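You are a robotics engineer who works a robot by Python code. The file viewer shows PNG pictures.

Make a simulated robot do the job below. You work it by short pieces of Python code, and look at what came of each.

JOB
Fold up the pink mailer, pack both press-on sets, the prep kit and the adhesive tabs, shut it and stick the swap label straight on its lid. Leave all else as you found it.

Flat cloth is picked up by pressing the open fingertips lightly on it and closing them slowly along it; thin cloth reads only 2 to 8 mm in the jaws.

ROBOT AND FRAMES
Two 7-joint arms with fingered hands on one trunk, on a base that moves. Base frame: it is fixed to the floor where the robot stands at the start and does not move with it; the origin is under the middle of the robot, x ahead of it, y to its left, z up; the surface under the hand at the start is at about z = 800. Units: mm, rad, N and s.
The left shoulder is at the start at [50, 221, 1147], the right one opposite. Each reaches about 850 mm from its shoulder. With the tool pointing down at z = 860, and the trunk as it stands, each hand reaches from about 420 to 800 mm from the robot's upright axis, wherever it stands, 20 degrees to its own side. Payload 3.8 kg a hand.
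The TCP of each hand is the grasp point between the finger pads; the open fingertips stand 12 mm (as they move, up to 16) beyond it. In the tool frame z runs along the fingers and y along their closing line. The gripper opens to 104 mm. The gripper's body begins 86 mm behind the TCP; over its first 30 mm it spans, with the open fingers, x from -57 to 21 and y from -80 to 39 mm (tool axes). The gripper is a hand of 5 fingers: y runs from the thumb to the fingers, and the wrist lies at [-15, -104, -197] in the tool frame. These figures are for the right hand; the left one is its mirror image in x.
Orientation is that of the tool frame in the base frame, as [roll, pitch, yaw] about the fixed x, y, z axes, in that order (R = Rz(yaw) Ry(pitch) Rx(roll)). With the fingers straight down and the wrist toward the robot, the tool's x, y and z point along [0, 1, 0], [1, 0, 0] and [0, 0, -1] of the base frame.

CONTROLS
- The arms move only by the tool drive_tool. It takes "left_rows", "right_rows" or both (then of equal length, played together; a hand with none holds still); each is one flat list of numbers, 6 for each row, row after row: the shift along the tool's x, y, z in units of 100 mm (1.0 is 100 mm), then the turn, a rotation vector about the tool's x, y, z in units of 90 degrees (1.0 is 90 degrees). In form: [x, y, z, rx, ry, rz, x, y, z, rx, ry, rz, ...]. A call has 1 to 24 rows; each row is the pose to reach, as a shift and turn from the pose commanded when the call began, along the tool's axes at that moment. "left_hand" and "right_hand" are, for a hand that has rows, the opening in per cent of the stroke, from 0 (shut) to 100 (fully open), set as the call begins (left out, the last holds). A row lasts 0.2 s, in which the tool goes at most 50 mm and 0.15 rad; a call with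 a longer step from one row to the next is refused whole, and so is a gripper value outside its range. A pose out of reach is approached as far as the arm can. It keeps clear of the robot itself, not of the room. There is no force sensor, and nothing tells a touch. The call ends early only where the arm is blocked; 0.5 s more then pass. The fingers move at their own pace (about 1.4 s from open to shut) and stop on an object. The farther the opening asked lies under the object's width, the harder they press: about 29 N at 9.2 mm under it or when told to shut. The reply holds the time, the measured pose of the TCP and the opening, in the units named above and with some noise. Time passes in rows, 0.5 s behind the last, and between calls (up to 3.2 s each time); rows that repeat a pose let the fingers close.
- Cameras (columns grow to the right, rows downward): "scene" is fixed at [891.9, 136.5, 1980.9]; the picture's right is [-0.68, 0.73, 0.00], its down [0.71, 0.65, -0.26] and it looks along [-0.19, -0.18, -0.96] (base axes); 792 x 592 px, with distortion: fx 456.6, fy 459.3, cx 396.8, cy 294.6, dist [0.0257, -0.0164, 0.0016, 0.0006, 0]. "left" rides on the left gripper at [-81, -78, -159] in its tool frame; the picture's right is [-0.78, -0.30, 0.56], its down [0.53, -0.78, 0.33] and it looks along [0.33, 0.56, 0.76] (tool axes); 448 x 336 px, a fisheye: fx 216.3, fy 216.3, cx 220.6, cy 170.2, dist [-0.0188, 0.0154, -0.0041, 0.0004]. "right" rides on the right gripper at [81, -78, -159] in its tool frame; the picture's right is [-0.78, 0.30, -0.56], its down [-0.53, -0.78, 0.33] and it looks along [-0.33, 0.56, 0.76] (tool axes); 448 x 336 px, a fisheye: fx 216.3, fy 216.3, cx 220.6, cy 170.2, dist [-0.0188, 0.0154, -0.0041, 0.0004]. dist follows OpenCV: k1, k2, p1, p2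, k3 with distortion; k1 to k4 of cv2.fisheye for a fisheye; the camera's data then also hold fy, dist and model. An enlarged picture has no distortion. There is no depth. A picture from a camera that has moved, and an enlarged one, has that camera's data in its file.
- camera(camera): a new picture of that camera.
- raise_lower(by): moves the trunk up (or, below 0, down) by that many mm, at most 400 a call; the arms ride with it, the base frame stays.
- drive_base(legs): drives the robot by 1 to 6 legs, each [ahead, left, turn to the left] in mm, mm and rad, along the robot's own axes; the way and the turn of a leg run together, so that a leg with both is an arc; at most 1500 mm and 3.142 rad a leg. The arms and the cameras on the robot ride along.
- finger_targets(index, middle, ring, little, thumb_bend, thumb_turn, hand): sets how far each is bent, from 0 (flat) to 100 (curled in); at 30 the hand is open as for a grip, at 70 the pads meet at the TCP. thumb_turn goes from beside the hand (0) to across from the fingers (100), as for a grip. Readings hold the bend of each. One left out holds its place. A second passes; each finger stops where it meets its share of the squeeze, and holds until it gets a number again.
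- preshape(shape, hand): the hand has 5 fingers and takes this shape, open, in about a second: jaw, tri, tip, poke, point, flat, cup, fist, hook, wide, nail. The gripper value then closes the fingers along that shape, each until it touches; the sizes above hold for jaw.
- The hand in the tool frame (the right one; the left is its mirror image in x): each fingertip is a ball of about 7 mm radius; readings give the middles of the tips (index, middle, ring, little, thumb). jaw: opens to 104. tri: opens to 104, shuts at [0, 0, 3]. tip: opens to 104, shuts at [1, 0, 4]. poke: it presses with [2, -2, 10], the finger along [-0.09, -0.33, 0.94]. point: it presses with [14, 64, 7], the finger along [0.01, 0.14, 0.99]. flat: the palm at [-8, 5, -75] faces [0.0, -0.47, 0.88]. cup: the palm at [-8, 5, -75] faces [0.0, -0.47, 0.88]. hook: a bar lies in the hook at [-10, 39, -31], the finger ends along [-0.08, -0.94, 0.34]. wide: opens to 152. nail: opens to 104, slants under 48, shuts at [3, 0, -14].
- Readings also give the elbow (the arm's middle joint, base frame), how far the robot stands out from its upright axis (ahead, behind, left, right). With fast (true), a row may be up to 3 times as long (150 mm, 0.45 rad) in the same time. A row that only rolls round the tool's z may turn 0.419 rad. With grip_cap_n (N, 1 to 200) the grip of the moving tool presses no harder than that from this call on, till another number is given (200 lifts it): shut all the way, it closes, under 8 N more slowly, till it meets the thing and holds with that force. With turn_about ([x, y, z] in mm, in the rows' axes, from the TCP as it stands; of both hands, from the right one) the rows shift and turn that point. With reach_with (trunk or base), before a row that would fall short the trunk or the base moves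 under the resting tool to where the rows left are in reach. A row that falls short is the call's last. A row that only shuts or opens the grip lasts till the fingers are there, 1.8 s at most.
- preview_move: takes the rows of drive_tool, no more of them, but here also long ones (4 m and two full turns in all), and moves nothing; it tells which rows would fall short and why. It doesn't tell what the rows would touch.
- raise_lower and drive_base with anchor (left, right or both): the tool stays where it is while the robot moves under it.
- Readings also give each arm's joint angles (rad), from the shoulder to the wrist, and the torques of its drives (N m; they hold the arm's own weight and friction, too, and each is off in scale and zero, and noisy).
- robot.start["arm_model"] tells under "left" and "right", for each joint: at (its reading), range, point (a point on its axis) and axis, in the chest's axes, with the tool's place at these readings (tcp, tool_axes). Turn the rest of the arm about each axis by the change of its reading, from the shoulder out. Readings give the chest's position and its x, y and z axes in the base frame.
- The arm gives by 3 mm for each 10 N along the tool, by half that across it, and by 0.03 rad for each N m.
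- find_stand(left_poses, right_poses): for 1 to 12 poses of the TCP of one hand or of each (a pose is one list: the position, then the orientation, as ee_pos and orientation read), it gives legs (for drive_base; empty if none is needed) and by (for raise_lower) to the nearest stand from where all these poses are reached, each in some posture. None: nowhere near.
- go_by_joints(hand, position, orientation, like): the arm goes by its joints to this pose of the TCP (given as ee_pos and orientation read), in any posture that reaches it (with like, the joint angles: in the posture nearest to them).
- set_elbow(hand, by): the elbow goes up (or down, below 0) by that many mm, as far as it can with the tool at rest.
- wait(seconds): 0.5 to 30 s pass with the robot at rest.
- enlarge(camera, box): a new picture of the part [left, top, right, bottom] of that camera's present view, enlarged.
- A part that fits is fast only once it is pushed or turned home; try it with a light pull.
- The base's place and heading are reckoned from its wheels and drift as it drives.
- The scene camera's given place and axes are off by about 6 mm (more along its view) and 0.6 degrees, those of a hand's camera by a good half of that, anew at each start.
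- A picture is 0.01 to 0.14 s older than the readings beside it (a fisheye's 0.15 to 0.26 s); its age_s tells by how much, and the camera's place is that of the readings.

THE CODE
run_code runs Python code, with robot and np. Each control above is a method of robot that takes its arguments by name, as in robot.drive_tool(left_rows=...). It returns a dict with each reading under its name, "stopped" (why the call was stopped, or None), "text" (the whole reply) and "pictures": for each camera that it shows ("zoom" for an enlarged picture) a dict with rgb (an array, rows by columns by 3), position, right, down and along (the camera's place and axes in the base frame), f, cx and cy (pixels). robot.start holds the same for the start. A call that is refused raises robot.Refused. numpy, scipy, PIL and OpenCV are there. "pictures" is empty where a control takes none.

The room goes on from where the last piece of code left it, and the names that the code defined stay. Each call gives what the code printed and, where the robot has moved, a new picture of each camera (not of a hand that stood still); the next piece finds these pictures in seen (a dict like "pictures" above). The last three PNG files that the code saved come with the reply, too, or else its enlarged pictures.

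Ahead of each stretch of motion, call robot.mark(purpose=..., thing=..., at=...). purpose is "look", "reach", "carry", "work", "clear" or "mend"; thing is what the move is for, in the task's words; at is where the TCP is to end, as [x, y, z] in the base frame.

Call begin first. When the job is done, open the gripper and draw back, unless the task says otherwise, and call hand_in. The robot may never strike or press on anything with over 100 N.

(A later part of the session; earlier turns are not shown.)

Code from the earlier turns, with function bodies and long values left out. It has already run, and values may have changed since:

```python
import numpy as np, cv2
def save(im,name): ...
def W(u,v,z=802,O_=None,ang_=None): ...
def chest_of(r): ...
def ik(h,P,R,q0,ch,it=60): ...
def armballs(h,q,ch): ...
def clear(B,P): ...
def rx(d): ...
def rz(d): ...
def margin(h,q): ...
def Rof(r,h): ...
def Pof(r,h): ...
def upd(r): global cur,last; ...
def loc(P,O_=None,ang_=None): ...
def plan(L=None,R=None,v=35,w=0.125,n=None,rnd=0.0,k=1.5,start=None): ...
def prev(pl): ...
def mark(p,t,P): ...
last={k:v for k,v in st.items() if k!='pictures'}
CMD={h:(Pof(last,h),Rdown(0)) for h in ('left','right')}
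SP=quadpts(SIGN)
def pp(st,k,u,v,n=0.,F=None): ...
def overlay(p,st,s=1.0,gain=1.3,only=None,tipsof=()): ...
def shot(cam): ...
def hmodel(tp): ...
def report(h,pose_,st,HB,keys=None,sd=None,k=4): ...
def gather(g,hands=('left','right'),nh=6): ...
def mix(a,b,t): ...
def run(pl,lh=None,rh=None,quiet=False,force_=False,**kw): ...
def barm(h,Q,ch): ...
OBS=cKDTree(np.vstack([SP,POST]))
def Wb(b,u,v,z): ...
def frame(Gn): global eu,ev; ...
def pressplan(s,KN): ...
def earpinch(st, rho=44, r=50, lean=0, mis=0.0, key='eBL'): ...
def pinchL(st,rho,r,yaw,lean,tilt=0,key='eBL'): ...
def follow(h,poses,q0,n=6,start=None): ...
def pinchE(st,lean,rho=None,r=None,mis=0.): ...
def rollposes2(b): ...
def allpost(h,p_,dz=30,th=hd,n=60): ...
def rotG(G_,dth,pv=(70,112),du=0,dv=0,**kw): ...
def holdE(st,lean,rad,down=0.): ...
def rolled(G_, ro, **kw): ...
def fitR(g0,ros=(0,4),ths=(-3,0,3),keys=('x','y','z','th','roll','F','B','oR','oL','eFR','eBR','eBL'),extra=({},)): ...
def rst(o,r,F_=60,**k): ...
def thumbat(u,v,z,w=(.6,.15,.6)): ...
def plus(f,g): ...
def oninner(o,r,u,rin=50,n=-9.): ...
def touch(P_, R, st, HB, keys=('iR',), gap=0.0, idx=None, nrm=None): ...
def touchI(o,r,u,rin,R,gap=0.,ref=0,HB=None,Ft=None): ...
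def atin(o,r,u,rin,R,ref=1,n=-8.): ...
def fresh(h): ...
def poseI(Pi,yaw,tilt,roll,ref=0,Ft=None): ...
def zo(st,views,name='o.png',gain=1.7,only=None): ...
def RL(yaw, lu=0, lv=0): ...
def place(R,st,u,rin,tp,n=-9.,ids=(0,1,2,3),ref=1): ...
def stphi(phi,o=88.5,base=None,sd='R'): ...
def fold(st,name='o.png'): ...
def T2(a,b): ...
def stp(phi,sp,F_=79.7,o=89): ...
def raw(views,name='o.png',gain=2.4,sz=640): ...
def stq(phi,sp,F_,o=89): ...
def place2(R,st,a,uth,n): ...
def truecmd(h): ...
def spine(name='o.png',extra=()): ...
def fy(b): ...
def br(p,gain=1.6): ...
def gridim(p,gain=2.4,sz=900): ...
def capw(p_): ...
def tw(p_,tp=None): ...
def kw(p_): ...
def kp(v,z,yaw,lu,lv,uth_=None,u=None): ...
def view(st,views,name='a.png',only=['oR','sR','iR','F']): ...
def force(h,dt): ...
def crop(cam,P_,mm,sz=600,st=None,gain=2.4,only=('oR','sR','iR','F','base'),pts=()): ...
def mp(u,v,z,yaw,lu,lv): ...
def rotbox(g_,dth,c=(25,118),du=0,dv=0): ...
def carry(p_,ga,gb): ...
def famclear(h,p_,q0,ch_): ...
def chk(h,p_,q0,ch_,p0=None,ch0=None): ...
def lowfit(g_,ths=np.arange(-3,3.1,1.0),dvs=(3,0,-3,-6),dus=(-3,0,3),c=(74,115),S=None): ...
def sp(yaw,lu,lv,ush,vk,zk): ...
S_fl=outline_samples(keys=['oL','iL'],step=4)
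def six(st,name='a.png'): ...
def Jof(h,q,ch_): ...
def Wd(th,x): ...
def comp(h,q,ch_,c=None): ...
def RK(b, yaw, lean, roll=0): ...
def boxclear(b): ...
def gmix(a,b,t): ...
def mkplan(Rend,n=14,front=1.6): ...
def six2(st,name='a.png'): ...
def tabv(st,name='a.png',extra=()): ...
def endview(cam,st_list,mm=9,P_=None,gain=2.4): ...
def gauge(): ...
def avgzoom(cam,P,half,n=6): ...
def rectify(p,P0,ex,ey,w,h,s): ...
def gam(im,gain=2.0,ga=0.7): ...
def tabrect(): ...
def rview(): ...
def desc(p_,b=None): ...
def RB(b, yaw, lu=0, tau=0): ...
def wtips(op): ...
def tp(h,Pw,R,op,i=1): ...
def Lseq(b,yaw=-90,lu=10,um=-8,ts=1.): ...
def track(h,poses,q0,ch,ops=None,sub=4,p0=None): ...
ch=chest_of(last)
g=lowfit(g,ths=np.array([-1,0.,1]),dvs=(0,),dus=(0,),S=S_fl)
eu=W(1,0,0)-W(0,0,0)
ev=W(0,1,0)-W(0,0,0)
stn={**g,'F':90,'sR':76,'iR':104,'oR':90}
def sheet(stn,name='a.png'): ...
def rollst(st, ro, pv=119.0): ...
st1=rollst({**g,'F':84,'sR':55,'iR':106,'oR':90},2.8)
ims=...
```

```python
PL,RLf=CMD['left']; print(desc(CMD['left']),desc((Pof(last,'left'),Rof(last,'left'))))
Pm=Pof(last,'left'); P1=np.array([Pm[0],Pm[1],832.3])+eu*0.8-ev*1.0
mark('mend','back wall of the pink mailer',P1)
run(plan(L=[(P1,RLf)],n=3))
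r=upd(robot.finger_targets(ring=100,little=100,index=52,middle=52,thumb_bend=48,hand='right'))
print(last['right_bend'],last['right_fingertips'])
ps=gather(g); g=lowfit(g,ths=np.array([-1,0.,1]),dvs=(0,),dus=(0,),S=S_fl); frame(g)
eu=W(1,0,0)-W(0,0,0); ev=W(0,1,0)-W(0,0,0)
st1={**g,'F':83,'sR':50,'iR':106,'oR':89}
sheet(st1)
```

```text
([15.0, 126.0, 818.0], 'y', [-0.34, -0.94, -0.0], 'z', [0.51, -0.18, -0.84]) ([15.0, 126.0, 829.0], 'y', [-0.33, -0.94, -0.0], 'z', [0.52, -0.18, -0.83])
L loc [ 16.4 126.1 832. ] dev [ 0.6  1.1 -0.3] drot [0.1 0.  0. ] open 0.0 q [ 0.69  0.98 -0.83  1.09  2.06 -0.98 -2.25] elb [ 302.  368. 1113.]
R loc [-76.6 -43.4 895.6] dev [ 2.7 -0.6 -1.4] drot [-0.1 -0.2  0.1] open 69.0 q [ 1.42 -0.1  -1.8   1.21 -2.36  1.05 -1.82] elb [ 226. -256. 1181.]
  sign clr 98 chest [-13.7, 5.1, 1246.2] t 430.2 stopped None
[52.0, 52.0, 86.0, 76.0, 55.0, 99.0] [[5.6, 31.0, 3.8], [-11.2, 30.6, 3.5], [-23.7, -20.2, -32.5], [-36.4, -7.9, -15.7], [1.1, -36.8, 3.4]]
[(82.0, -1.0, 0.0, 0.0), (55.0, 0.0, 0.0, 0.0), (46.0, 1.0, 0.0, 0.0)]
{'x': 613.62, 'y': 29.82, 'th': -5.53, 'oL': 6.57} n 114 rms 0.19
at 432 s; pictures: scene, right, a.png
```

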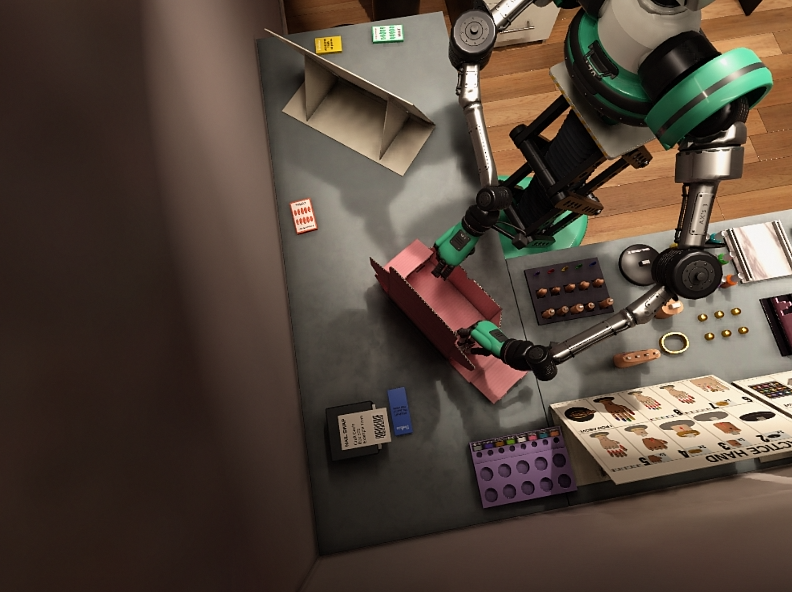

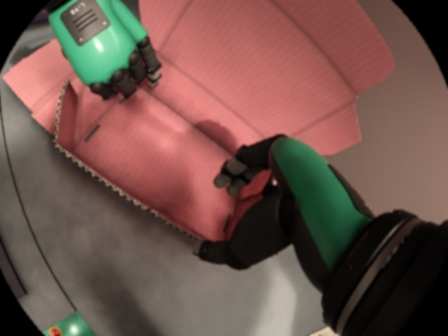

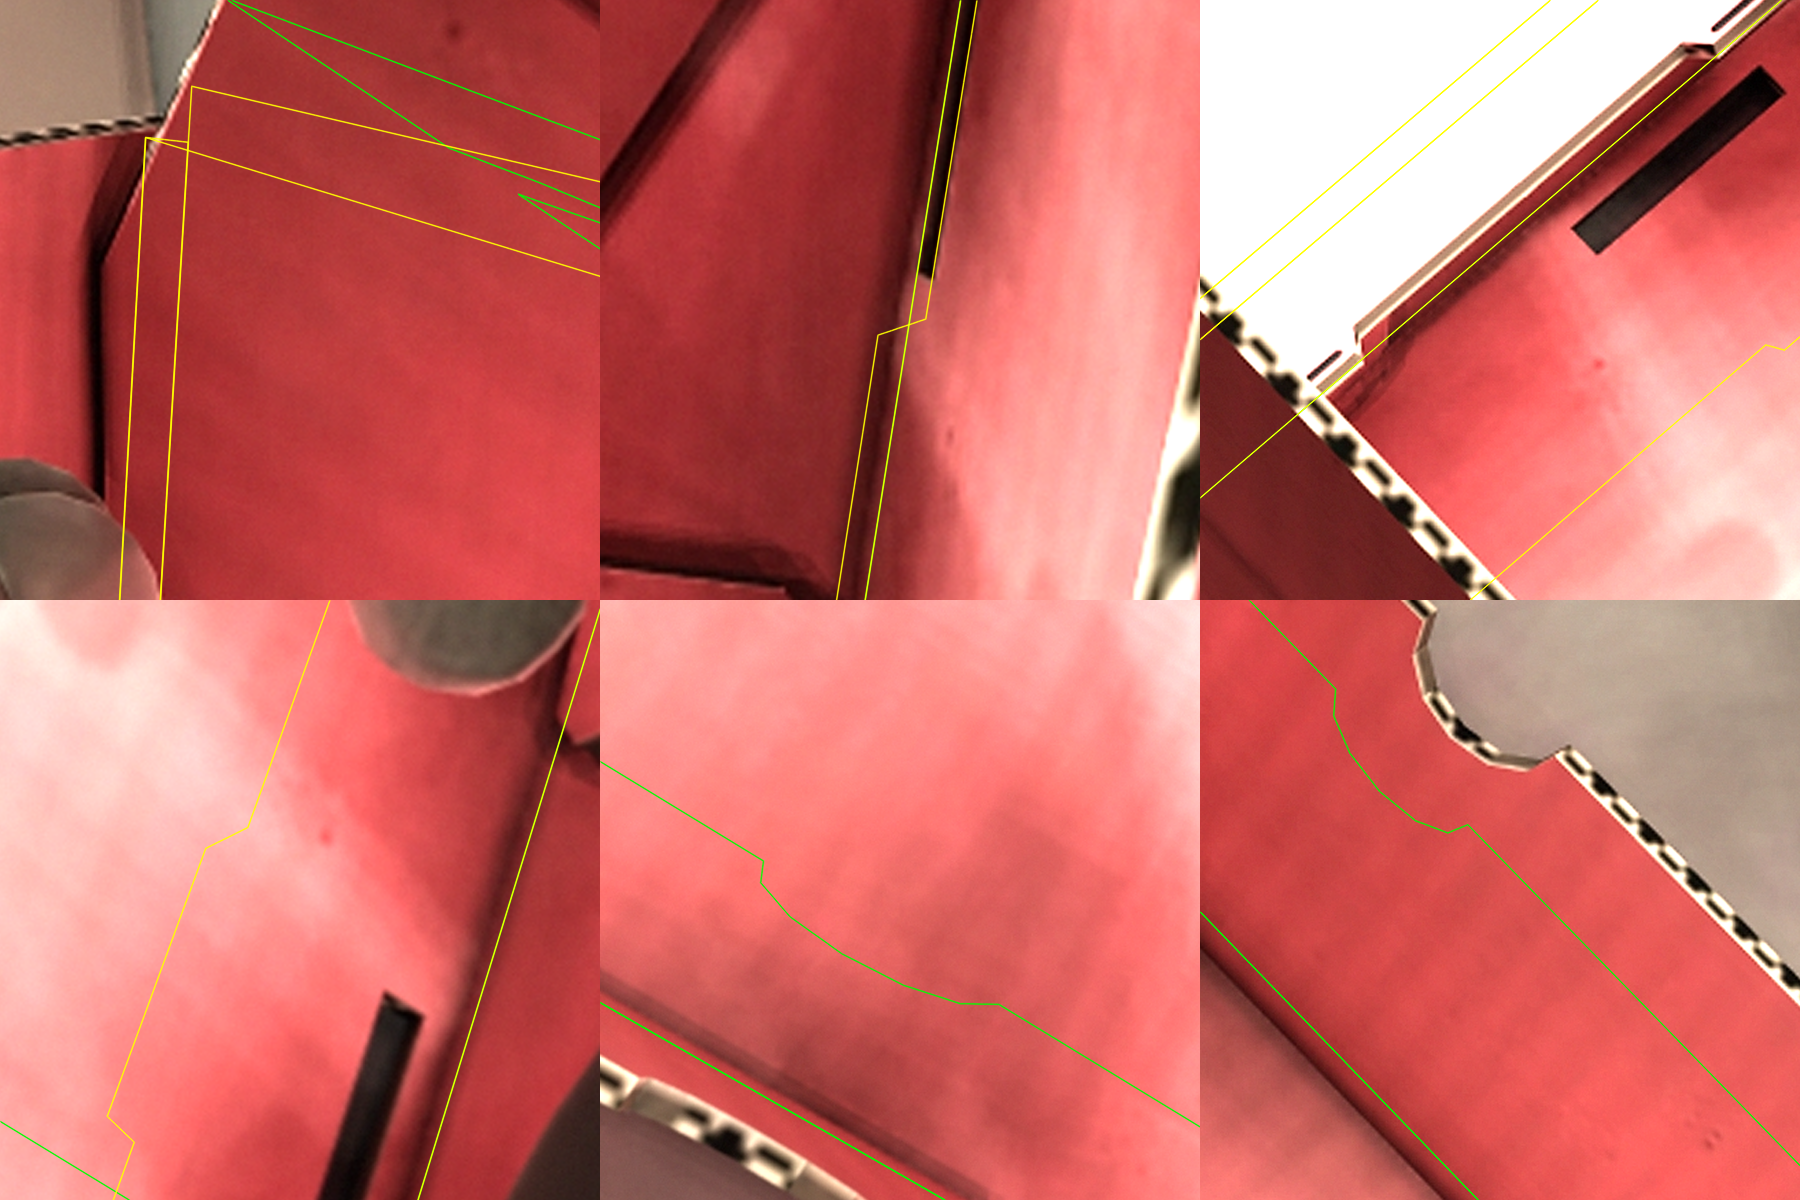

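```python
def big(stn,name='a.png',only=('oR','sR','iR','F','base','eFR','eBR')):
    ims=[crop('scene',W(-10,-125,850),120,sz=900,gain=1.6,st=stn,only=only),crop('left',W(-30,-113,850),100,sz=900,gain=2.0,st=stn,only=only)]
    save(np.hstack(ims),name)
st1={**g,'F':70,'sR':38,'iR':74,'oR':62,'eFR':75,'eBR':75,'B':89}
big(st1)
p=shot('right'); save(overlay(p,st1,s=3,gain=1.5),'b.png')
```

```text
at 432 s; pictures: a.png, b.png
```

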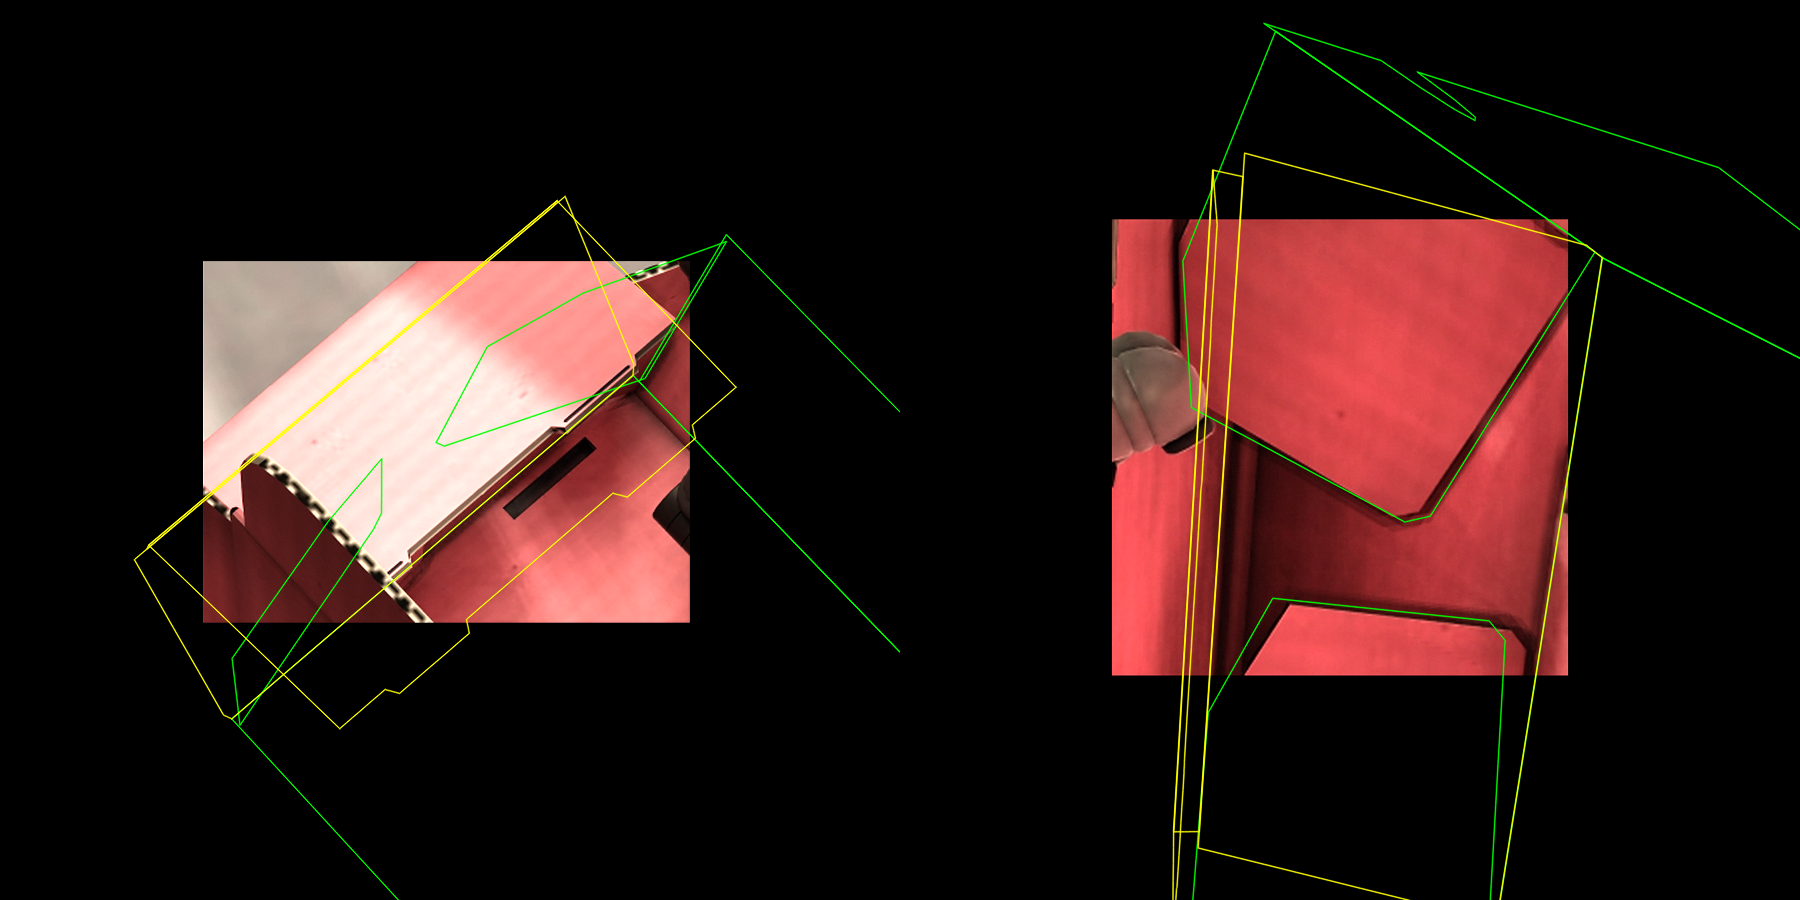

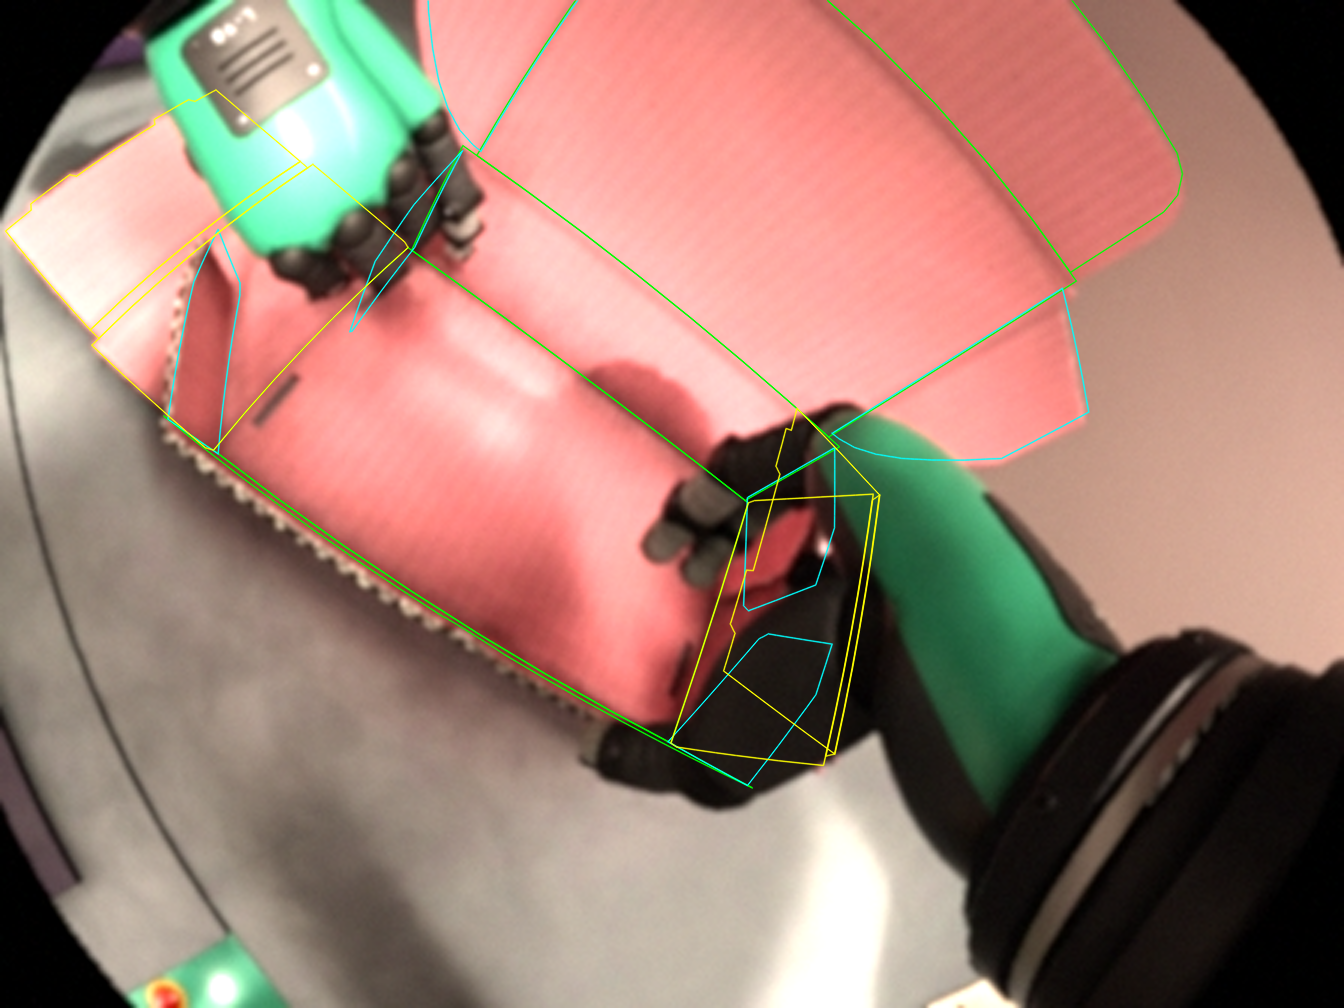

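```python
st1={**g,'F':67,'sR':42,'iR':62,'oR':50,'eFR':78,'eBR':75,'B':89}
on=('oR','sR','iR','F')
ims=[crop('scene',pp(st1,'sR',-72,-195),30,sz=600,gain=1.3,st=st1,only=on),crop('scene',pp(st1,'iR',-50,-270),30,sz=600,gain=1.3,st=st1,only=on),crop('scene',pp(st1,'sR',72,-195),30,sz=600,gain=2,st=st1,only=on),
 crop('left',pp(st1,'iR',-55,-270),30,sz=600,gain=2,st=st1,only=on),crop('left',pp(st1,'sR',0,-195),30,sz=600,gain=2.6,st=st1,only=on),crop('right',pp(st1,'sR',-72,-195),30,sz=600,gain=2,st=st1,only=on)]
save(np.vstack([np.hstack(ims[:3]),np.hstack(ims[3:])]),'a.png')
```

```text
at 432 s; pictures: a.png
```

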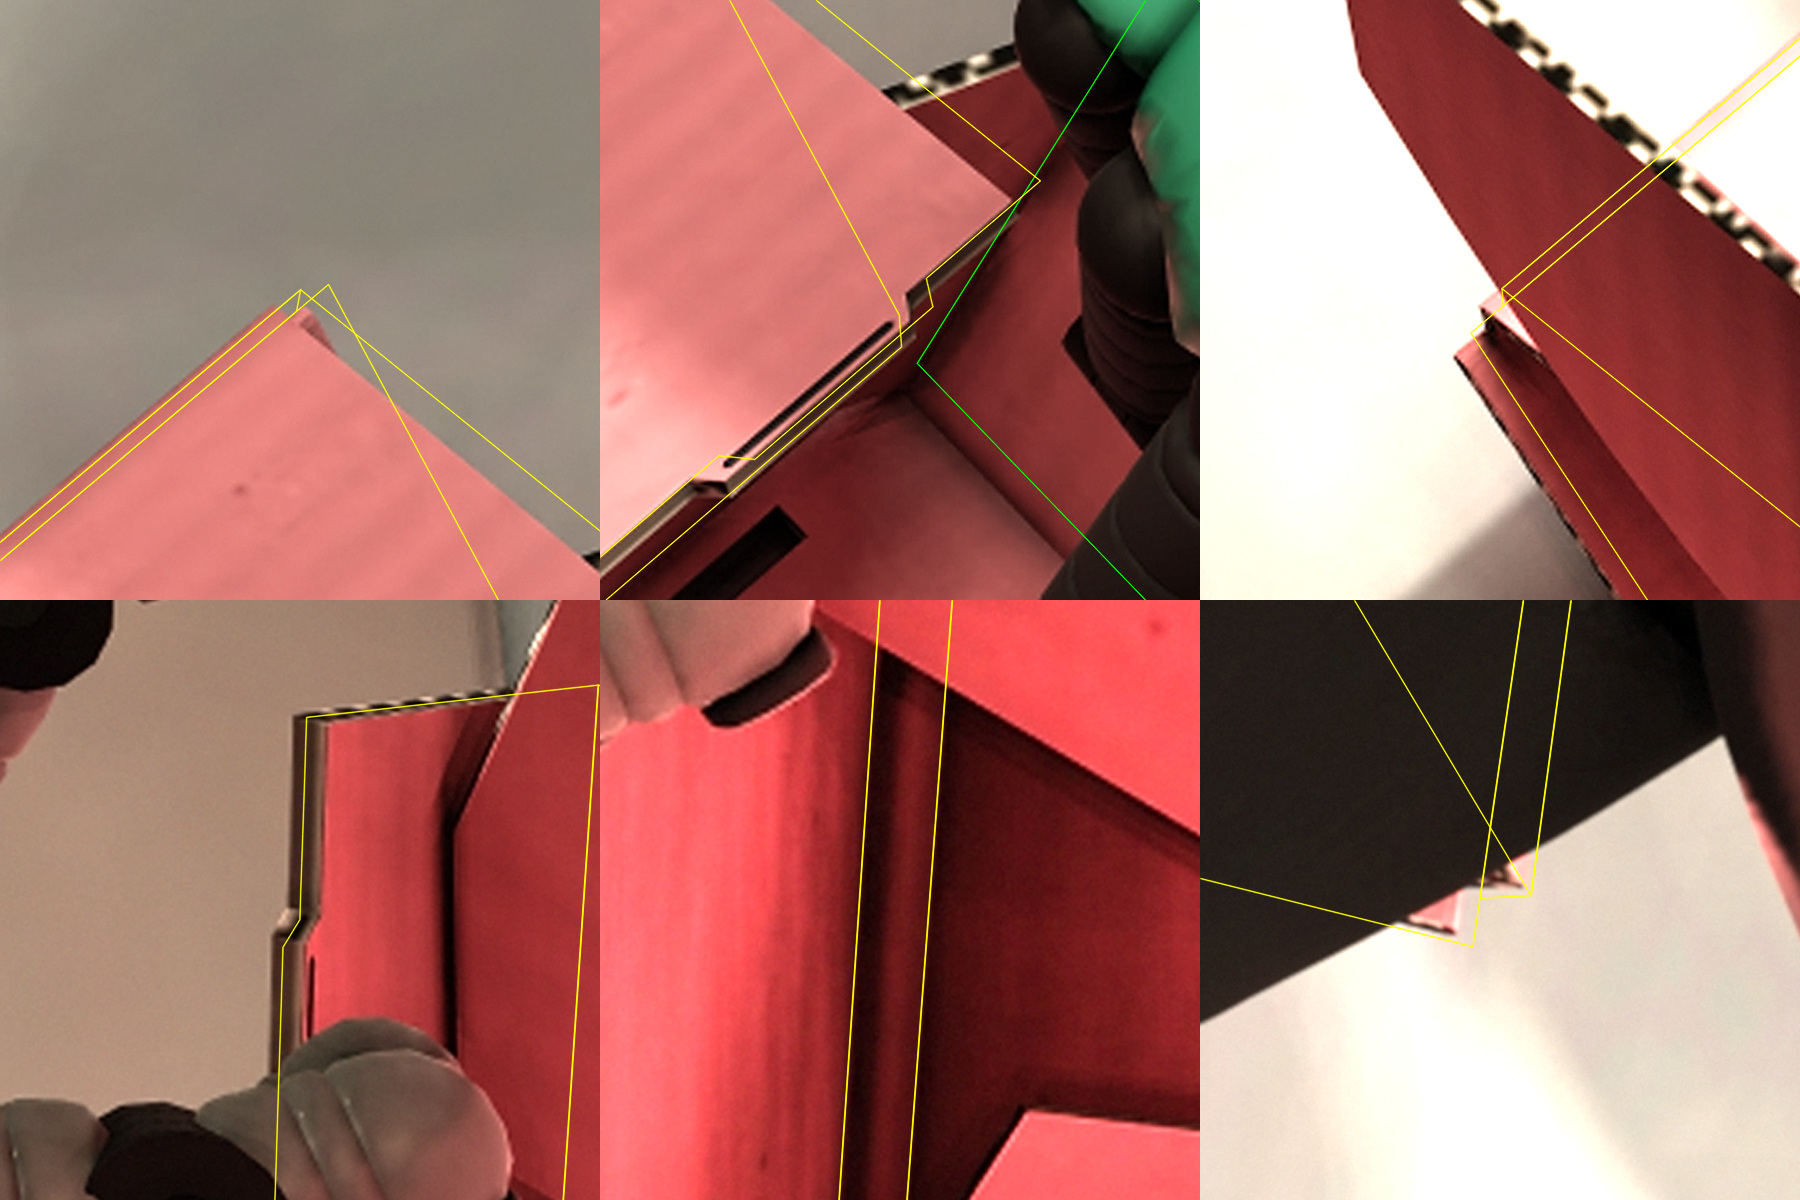

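```python
P1=W(13,121.5,820.3); mark('mend','back-left ear of the pink mailer (hold)',W(15,123,830))
run(plan(L=[(P1,RLf)],n=3))
print(last['right_bend'],last['right_fingertips'])
ps=gather(g); g=lowfit(g,ths=np.array([-1,0.,1]),dvs=(0,-4),dus=(0,),S=S_fl); g.update(F=67,sR=42,iR=62,oR=50,eFR=78,eBR=75,B=91,eBL=85); frame(g)
eu=W(1,0,0)-W(0,0,0); ev=W(0,1,0)-W(0,0,0)
def six3(st1,name='a.png'):
    on=('oR','sR','iR','F','eFR')
    ims=[crop('scene',pp(st1,'sR',-72,-195),35,sz=600,gain=1.3,st=st1,only=on),crop('scene',pp(st1,'iR',-50,-270),35,sz=600,gain=1.5,st=st1,only=on),crop('scene',pp(st1,'sR',72,-195),35,sz=600,gain=2,st=st1,only=on),
     crop('left',pp(st1,'iR',-55,-260),35,sz=600,gain=2,st=st1,only=on),crop('left',pp(st1,'sR',0,-195),35,sz=600,gain=2.4,st=st1,only=on),crop('scene',pp(st1,'F',-147,0),35,sz=600,gain=2,st=st1,only=on)]
    save(np.vstack([np.hstack(ims[:3]),np.hstack(ims[3:])]),name)
six3(g)
```

```text
L loc [ 16.2 122.5 828.6] dev [3.2 1.  8.3] drot [-0.4 -0.8  0.5] open 0.0 q [ 0.67  0.98 -0.83  1.1   2.06 -0.96 -2.26] elb [ 296.  368. 1110.]
R loc [-78.1 -43.  896.6] dev [-0.6 -0.2 -0.4] drot [-0.1 -0.3  0.1] open 52.7 q [ 1.42 -0.1  -1.8   1.22 -2.36  1.06 -1.81] elb [ 228. -261. 1182.]
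  sign clr 100 chest [-15.4, 5.1, 1246.7] t 433.3 stopped None
[52.0, 52.0, 94.0, 81.0, 48.0, 99.0] [[5.6, 31.0, 3.8], [-11.2, 30.6, 3.5], [-22.7, -20.6, -52.3], [-30.7, -16.1, -25.2], [1.1, -36.8, 3.4]]
[(110.0, -1.0, 0.0, 0.0), (95.0, -1.0, 0.0, -4.0), (78.0, 0.0, 0.0, 0.0), (67.0, 1.0, 0.0, 0.0)]
{'x': 615.8, 'y': 30.19, 'th': -5.1, 'oL': -1.79} n 159 rms 0.41
at 433 s; pictures: scene, a.png
```

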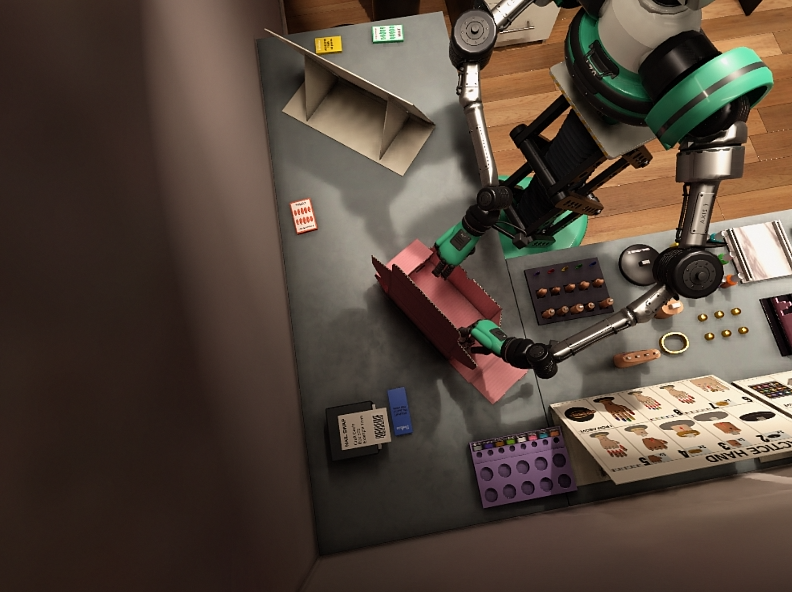

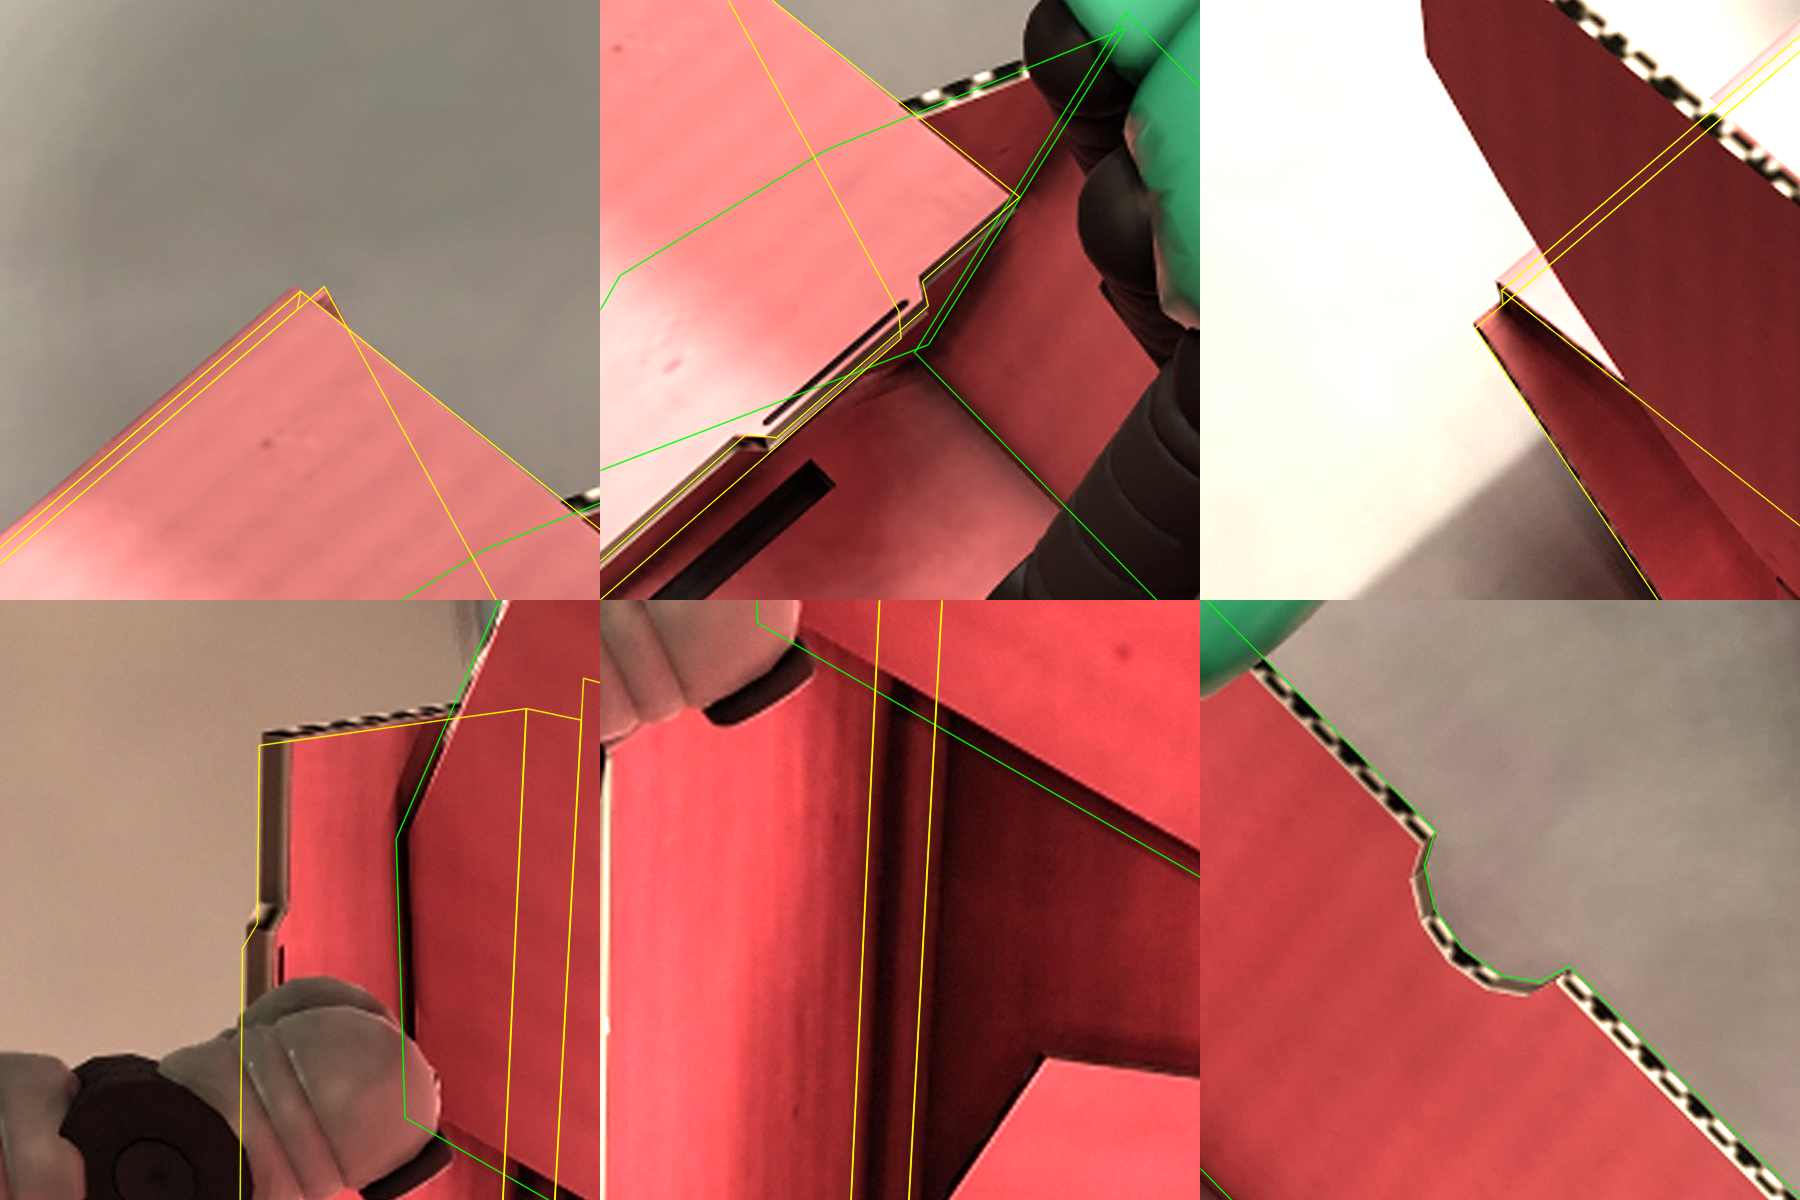

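```python
FT=np.array([[5.6,31,3.8],[-11.2,30.6,3.5],[-24,-9.3,-64],[-38.4,-2.5,-65],[1.1,-36.8,3.4]]); HF=hmodel(FT)
def byt(i,u,v,z,yaw,lu,tau,b=None):
    b=b or g; R=RB(b,yaw,lu,tau); return (Wb(b,u,v,z)-R@FT[i],R)
def tl(p_): return loc(p_[0]+FT[[0,1,4]]@p_[1].T).round().astype(int).tolist()
for yaw,lu,tau in [(40,24,0),(40,20,-8),(35,26,0),(45,18,-10)]:
    S=[byt(4,-60,-182,908,yaw,lu,tau),byt(4,-60,-181,860,yaw,lu,tau),byt(4,-60,-150,860,yaw,lu,tau),byt(4,-62,-129,858,yaw,lu,tau),byt(4,-64,-129,858,46,8,0)]
    o=track('right',S,last['right_joint angles'],ch,p0=CMD['right'],sub=8)
    print(yaw,lu,tau,[('%.0f %.2f %.0f'%a[:3]) for a in o],o[1][4].round(2),o[1][5].round()); print('    ',[tl(p_)[1] for p_ in S])
```

```text
40 24 0 ['0 0.20 36', '0 0.06 12', '0 0.06 32', '0 0.06 38', '74 0.06 56'] [ 1.4   0.29 -1.92  1.34 -2.8   0.34 -2.18] [ 180. -368. 1172.]
     [[-6, -148, 932], [-6, -147, 884], [-6, -116, 884], [-8, -95, 882], [-9, -89, 866]]
40 20 -8 ['0 0.47 24', '0 0.37 -4', '0 0.35 12', '0 0.32 25', '112 0.06 83'] [ 1.43  0.29 -1.97  1.26 -2.49  0.13 -2.35] [ 181. -371. 1179.]
     [[-6, -148, 933], [-6, -147, 885], [-6, -116, 885], [-8, -95, 883], [-9, -89, 866]]
35 26 0 ['0 0.06 28', '0 0.06 20', '2 0.06 54', '7 0.06 55', '74 0.06 56'] [ 1.05  0.34 -1.46  1.37 -2.8   0.48 -2.59] [ 142. -367. 1094.]
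     [[-4, -153, 935], [-4, -152, 887], [-4, -121, 887], [-6, -100, 885], [-9, -89, 866]]
45 18 -10 ['0 0.27 37', '0 0.31 7', '0 0.36 16', '0 0.34 26', '21 0.06 87'] [ 1.59  0.19 -2.25  1.2  -2.02 -0.09 -2.59] [ 200. -350. 1218.]
     [[-8, -144, 932], [-8, -143, 884], [-8, -112, 884], [-10, -91, 882], [-9, -89, 866]]
at 433 s; pictures: none, as the robot has not moved
```

```python
ch=chest_of(last); qR=np.array(last['right_joint angles'])
def tr(S,h='right',q0=None,p0=None,HB=None,sub=6):
    q=np.array(last[h+'_joint angles'] if q0 is None else q0,float); pv=p0 or CMD[h]; out=[]
    for p_ in S:
        for t in np.arange(1,sub+1)/sub:
            q,e=ik(h,*mix(pv,p_,t),q,ch)
        pv=p_; B,rr,pts=barm(h,q[None],ch)
        out.append('e%.0f m%.2f c%.0f'%(e*300,margin(h,q),(OBS.query(B[0])[0]-rr).min()))
    return out,q.round(2),pts[0,3].round()
for a,b_ in [((25,18,0),(38,14,0)),((20,16,0),(36,16,0)),((28,16,6),(38,12,4)),((15,12,0),(34,16,0)),((25,14,10),(38,12,6))]:
    S=[byt(4,-62,-182,908,*a),byt(4,-62,-181,860,*a),byt(4,-63,-150,864,*a),byt(4,-64,-129,869,*b_),byt(4,-66,-129,860,44,8,0)]
    print(a,b_,*tr(S)); print('    ',[tl(p_)[1] for p_ in S])
```

```text
(25, 18, 0) (38, 14, 0) ['e0 m0.27 c40', 'e0 m0.14 c18', 'e0 m0.15 c36', 'e0 m0.47 c61', 'e12 m0.00 c57'] [ 1.53  0.03 -2.07  1.07 -1.63  0.34 -3.  ] [ 219. -304. 1204.]
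     [[1, -165, 928], [1, -164, 880], [0, -133, 884], [-5, -97, 884], [-10, -91, 868]]
(20, 16, 0) (36, 16, 0) ['e0 m0.30 c43', 'e0 m0.18 c22', 'e0 m0.18 c38', 'e0 m0.42 c53', 'e12 m0.00 c57'] [ 1.53  0.03 -2.07  1.07 -1.63  0.34 -3.  ] [ 219. -304. 1204.]
     [[3, -171, 927], [3, -170, 879], [2, -139, 883], [-5, -99, 886], [-10, -91, 868]]
(28, 16, 6) (38, 12, 4) ['e0 m0.40 c55', 'e0 m0.29 c34', 'e0 m0.29 c48', 'e0 m0.45 c62', 'e12 m0.00 c74'] [ 1.63 -0.03 -2.26  1.07 -1.44  0.24 -3.  ] [ 226. -290. 1228.]
     [[1, -161, 924], [1, -160, 876], [0, -129, 880], [-4, -97, 879], [-10, -91, 868]]
(15, 12, 0) (34, 16, 0) ['e0 m0.41 c47', 'e0 m0.31 c26', 'e0 m0.31 c41', 'e0 m0.39 c49', 'e12 m0.00 c51'] [ 1.49  0.05 -2.    1.07 -1.7   0.38 -3.  ] [ 216. -309. 1194.]
     [[5, -176, 922], [5, -175, 874], [4, -144, 878], [-4, -102, 886], [-10, -91, 868]]
(25, 14, 10) (38, 12, 6) ['e0 m0.43 c67', 'e0 m0.34 c43', 'e0 m0.34 c53', 'e0 m0.44 c61', 'e12 m0.00 c67'] [ 1.59 -0.   -2.19  1.07 -1.51  0.28 -3.  ] [ 223. -296. 1218.]
     [[3, -165, 921], [3, -164, 873], [2, -133, 877], [-4, -97, 878], [-10, -91, 868]]
at 433 s; pictures: none, as the robot has not moved
```

```python
mark('reach','right side wall of the pink mailer',W(-30,-168,872))
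r=upd(robot.finger_targets(ring=100,little=100,index=40,middle=40,hand='right'))
print(last['right_bend'],last['right_fingertips'])
FT=np.array(last['right_fingertips']); FT[2]=[-24,-9.3,-64]; FT[3]=[-38.4,-2.5,-65]; HF=hmodel(FT)
a=(20,20,3); b_=(29,17,2); c_=(35,8,0)
S=[(W(-52,-105,926),RB(g,12,11,2)),byt(4,-62,-182,903,*a),byt(4,-62,-181,860,*a),byt(4,-63,-150,867,*a),byt(4,-64,-129,868,*b_),byt(4,-65,-129,858,*c_)]
print(*tr(S)); print([tl(p_) for p_ in S])
sts=[g,g,g,{**g,'oR':70,'sR':30,'iR':68,'eFR':84,'eBR':84},{**g,'oR':87,'sR':22,'iR':76,'eFR':89,'eBR':89},{**g,'oR':87,'sR':22,'iR':110,'eFR':89,'eBR':89}]
for p_,s_ in zip(S,sts): print(report('right',p_,s_,HF,k=5))
plA=plan(R=S[:3],v=35,w=0.13,rnd=0.7); plB=plan(R=S[3:],start={'right':S[2]},v=14,w=0.08,rnd=0.5)
print(len(plA['right']),len(plB['right'])); prev({'right':plA['right']+plB['right']})
for p_ in plA['right']: print(desc(p_)[0],report('right',p_,g,HF,k=2))
```

```text
[40.0, 40.0, 100.0, 90.0, 46.0, 99.0] [[5.9, 46.5, 4.1], [-11.2, 46.2, 3.5], [-25.3, -9.6, -62.9], [-31.7, -20.5, -47.4], [1.1, -36.8, 3.4]]
['e0 m0.37 c78', 'e0 m0.13 c43', 'e0 m0.02 c30', 'e0 m0.04 c44', 'e0 m0.26 c53', 'e0 m0.39 c68'] [ 1.58 -0.01 -2.17  1.1  -1.89  0.32 -2.53] [ 223. -295. 1215.]
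[[[-8, -90, 930], [-5, -106, 932], [-87, -112, 916]], [[11, -149, 927], [16, -165, 930], [-62, -182, 903]], [[11, -148, 884], [16, -164, 887], [-62, -181, 860]], [[10, -117, 891], [15, -133, 894], [-63, -150, 867]], [[4, -84, 886], [11, -100, 890], [-64, -129, 868]], [[0, -77, 866], [9, -91, 868], [-65, -129, 858]]]
['4:iR 19', '0:iR 26', '1:iR 26', '34:iR 30', '10:iR 36']
['4:iR 32', '0:iR 39', '34:iR 41', '10:iR 47', '15:dR 48']
['0:iR -0', '34:iR 6', '4:sR 6', '10:iR 8', '1:iR 10']
['34:sR -4', '0:iR -2', '4:oR -1', '33:sR 4', '1:iR 4']
['34:sR -3', '0:iR -2', '4:oR -2', '1:iR 0', '33:sR 2']
['34:oR -3', '33:sR -2', '1:iR -2', '4:oR -1', '0:iR 6']
7 9
PREVIEW every row is in reach
right fingertips at the last pose, as now bent (base frame): [[608.0, -47.0, 866.0], [617.0, -62.0, 868.0], [566.0, -101.0, 929.0], [563.0, -112.0, 912.0], [539.0, -93.0, 858.0]]
[-76.0, -52.0, 901.0] ['4:F 19', '1:iR 28']
[-64.0, -78.0, 914.0] ['1:iR 16', '16:iR 26']
[-52.0, -108.0, 923.0] ['4:iR 17', '0:iR 22']
[-41.0, -139.0, 922.0] ['4:iR 23', '0:iR 28']
[-32.0, -164.0, 911.0] ['4:iR 23', '0:iR 30']
[-30.0, -170.0, 886.0] ['4:iR 7', '0:iR 10']
[-30.0, -169.0, 875.0] ['0:iR -0', '34:iR 6']
at 435 s; pictures: scene, right
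```

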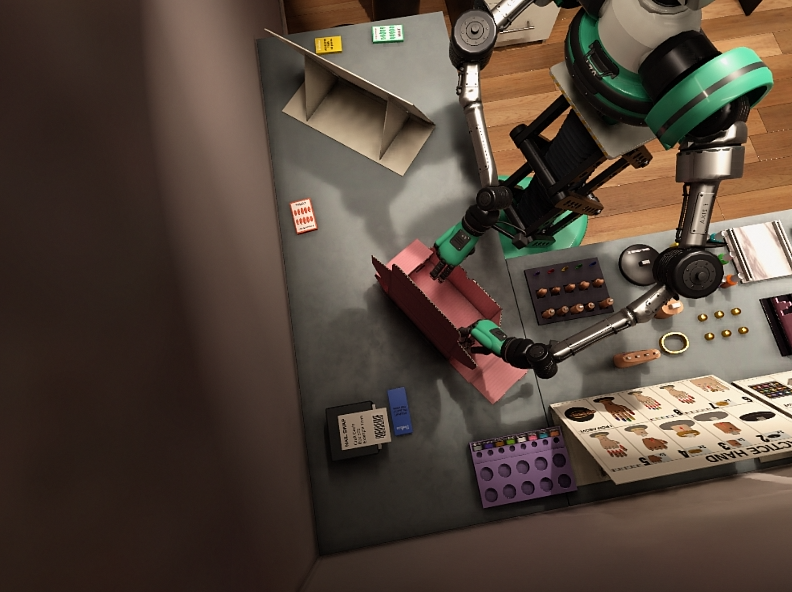

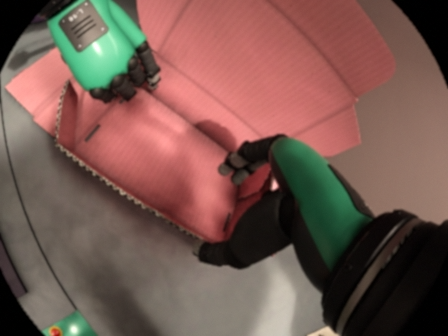

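```python
run(plA,quiet=True)
print('sign clr %.0f'%clear(armballs('right',last['right_joint angles'],chest_of(last)),SP),last['right_joint angles'])
S4=byt(4,-64,-130,868,*b_)
mark('work','right side wall of the pink mailer',S4[0])
run(plan(R=[S[3],S4],v=14,w=0.08,rnd=0.5))
st1={**g,'oR':86,'sR':22,'iR':76,'eFR':89,'eBR':89}
six3(st1)
```

```text
sign clr 26 [1.384, 0.258, -1.892, 1.368, -2.847, 0.634, -1.874]
L loc [ 14.1 120.9 827.9] dev [2.3 0.1 7.6] drot [-0.4 -0.6  0.5] open 0.0 q [ 0.67  0.98 -0.82  1.11  2.06 -0.96 -2.25] elb [ 296.  368. 1110.]
R loc [ -32.6 -115.7  881.1] dev [ 0.9 -2.6  0.8] drot [-0.1 -0.3 -0.3] open 69.2 q [ 1.46  0.12 -1.95  1.28 -2.61  0.55 -2.06] elb [ 206. -325. 1185.]
  sign clr 50 chest [-15.6, 4.4, 1245.9] t 439.0 stopped None
at 439 s; pictures: scene, right, a.png
```

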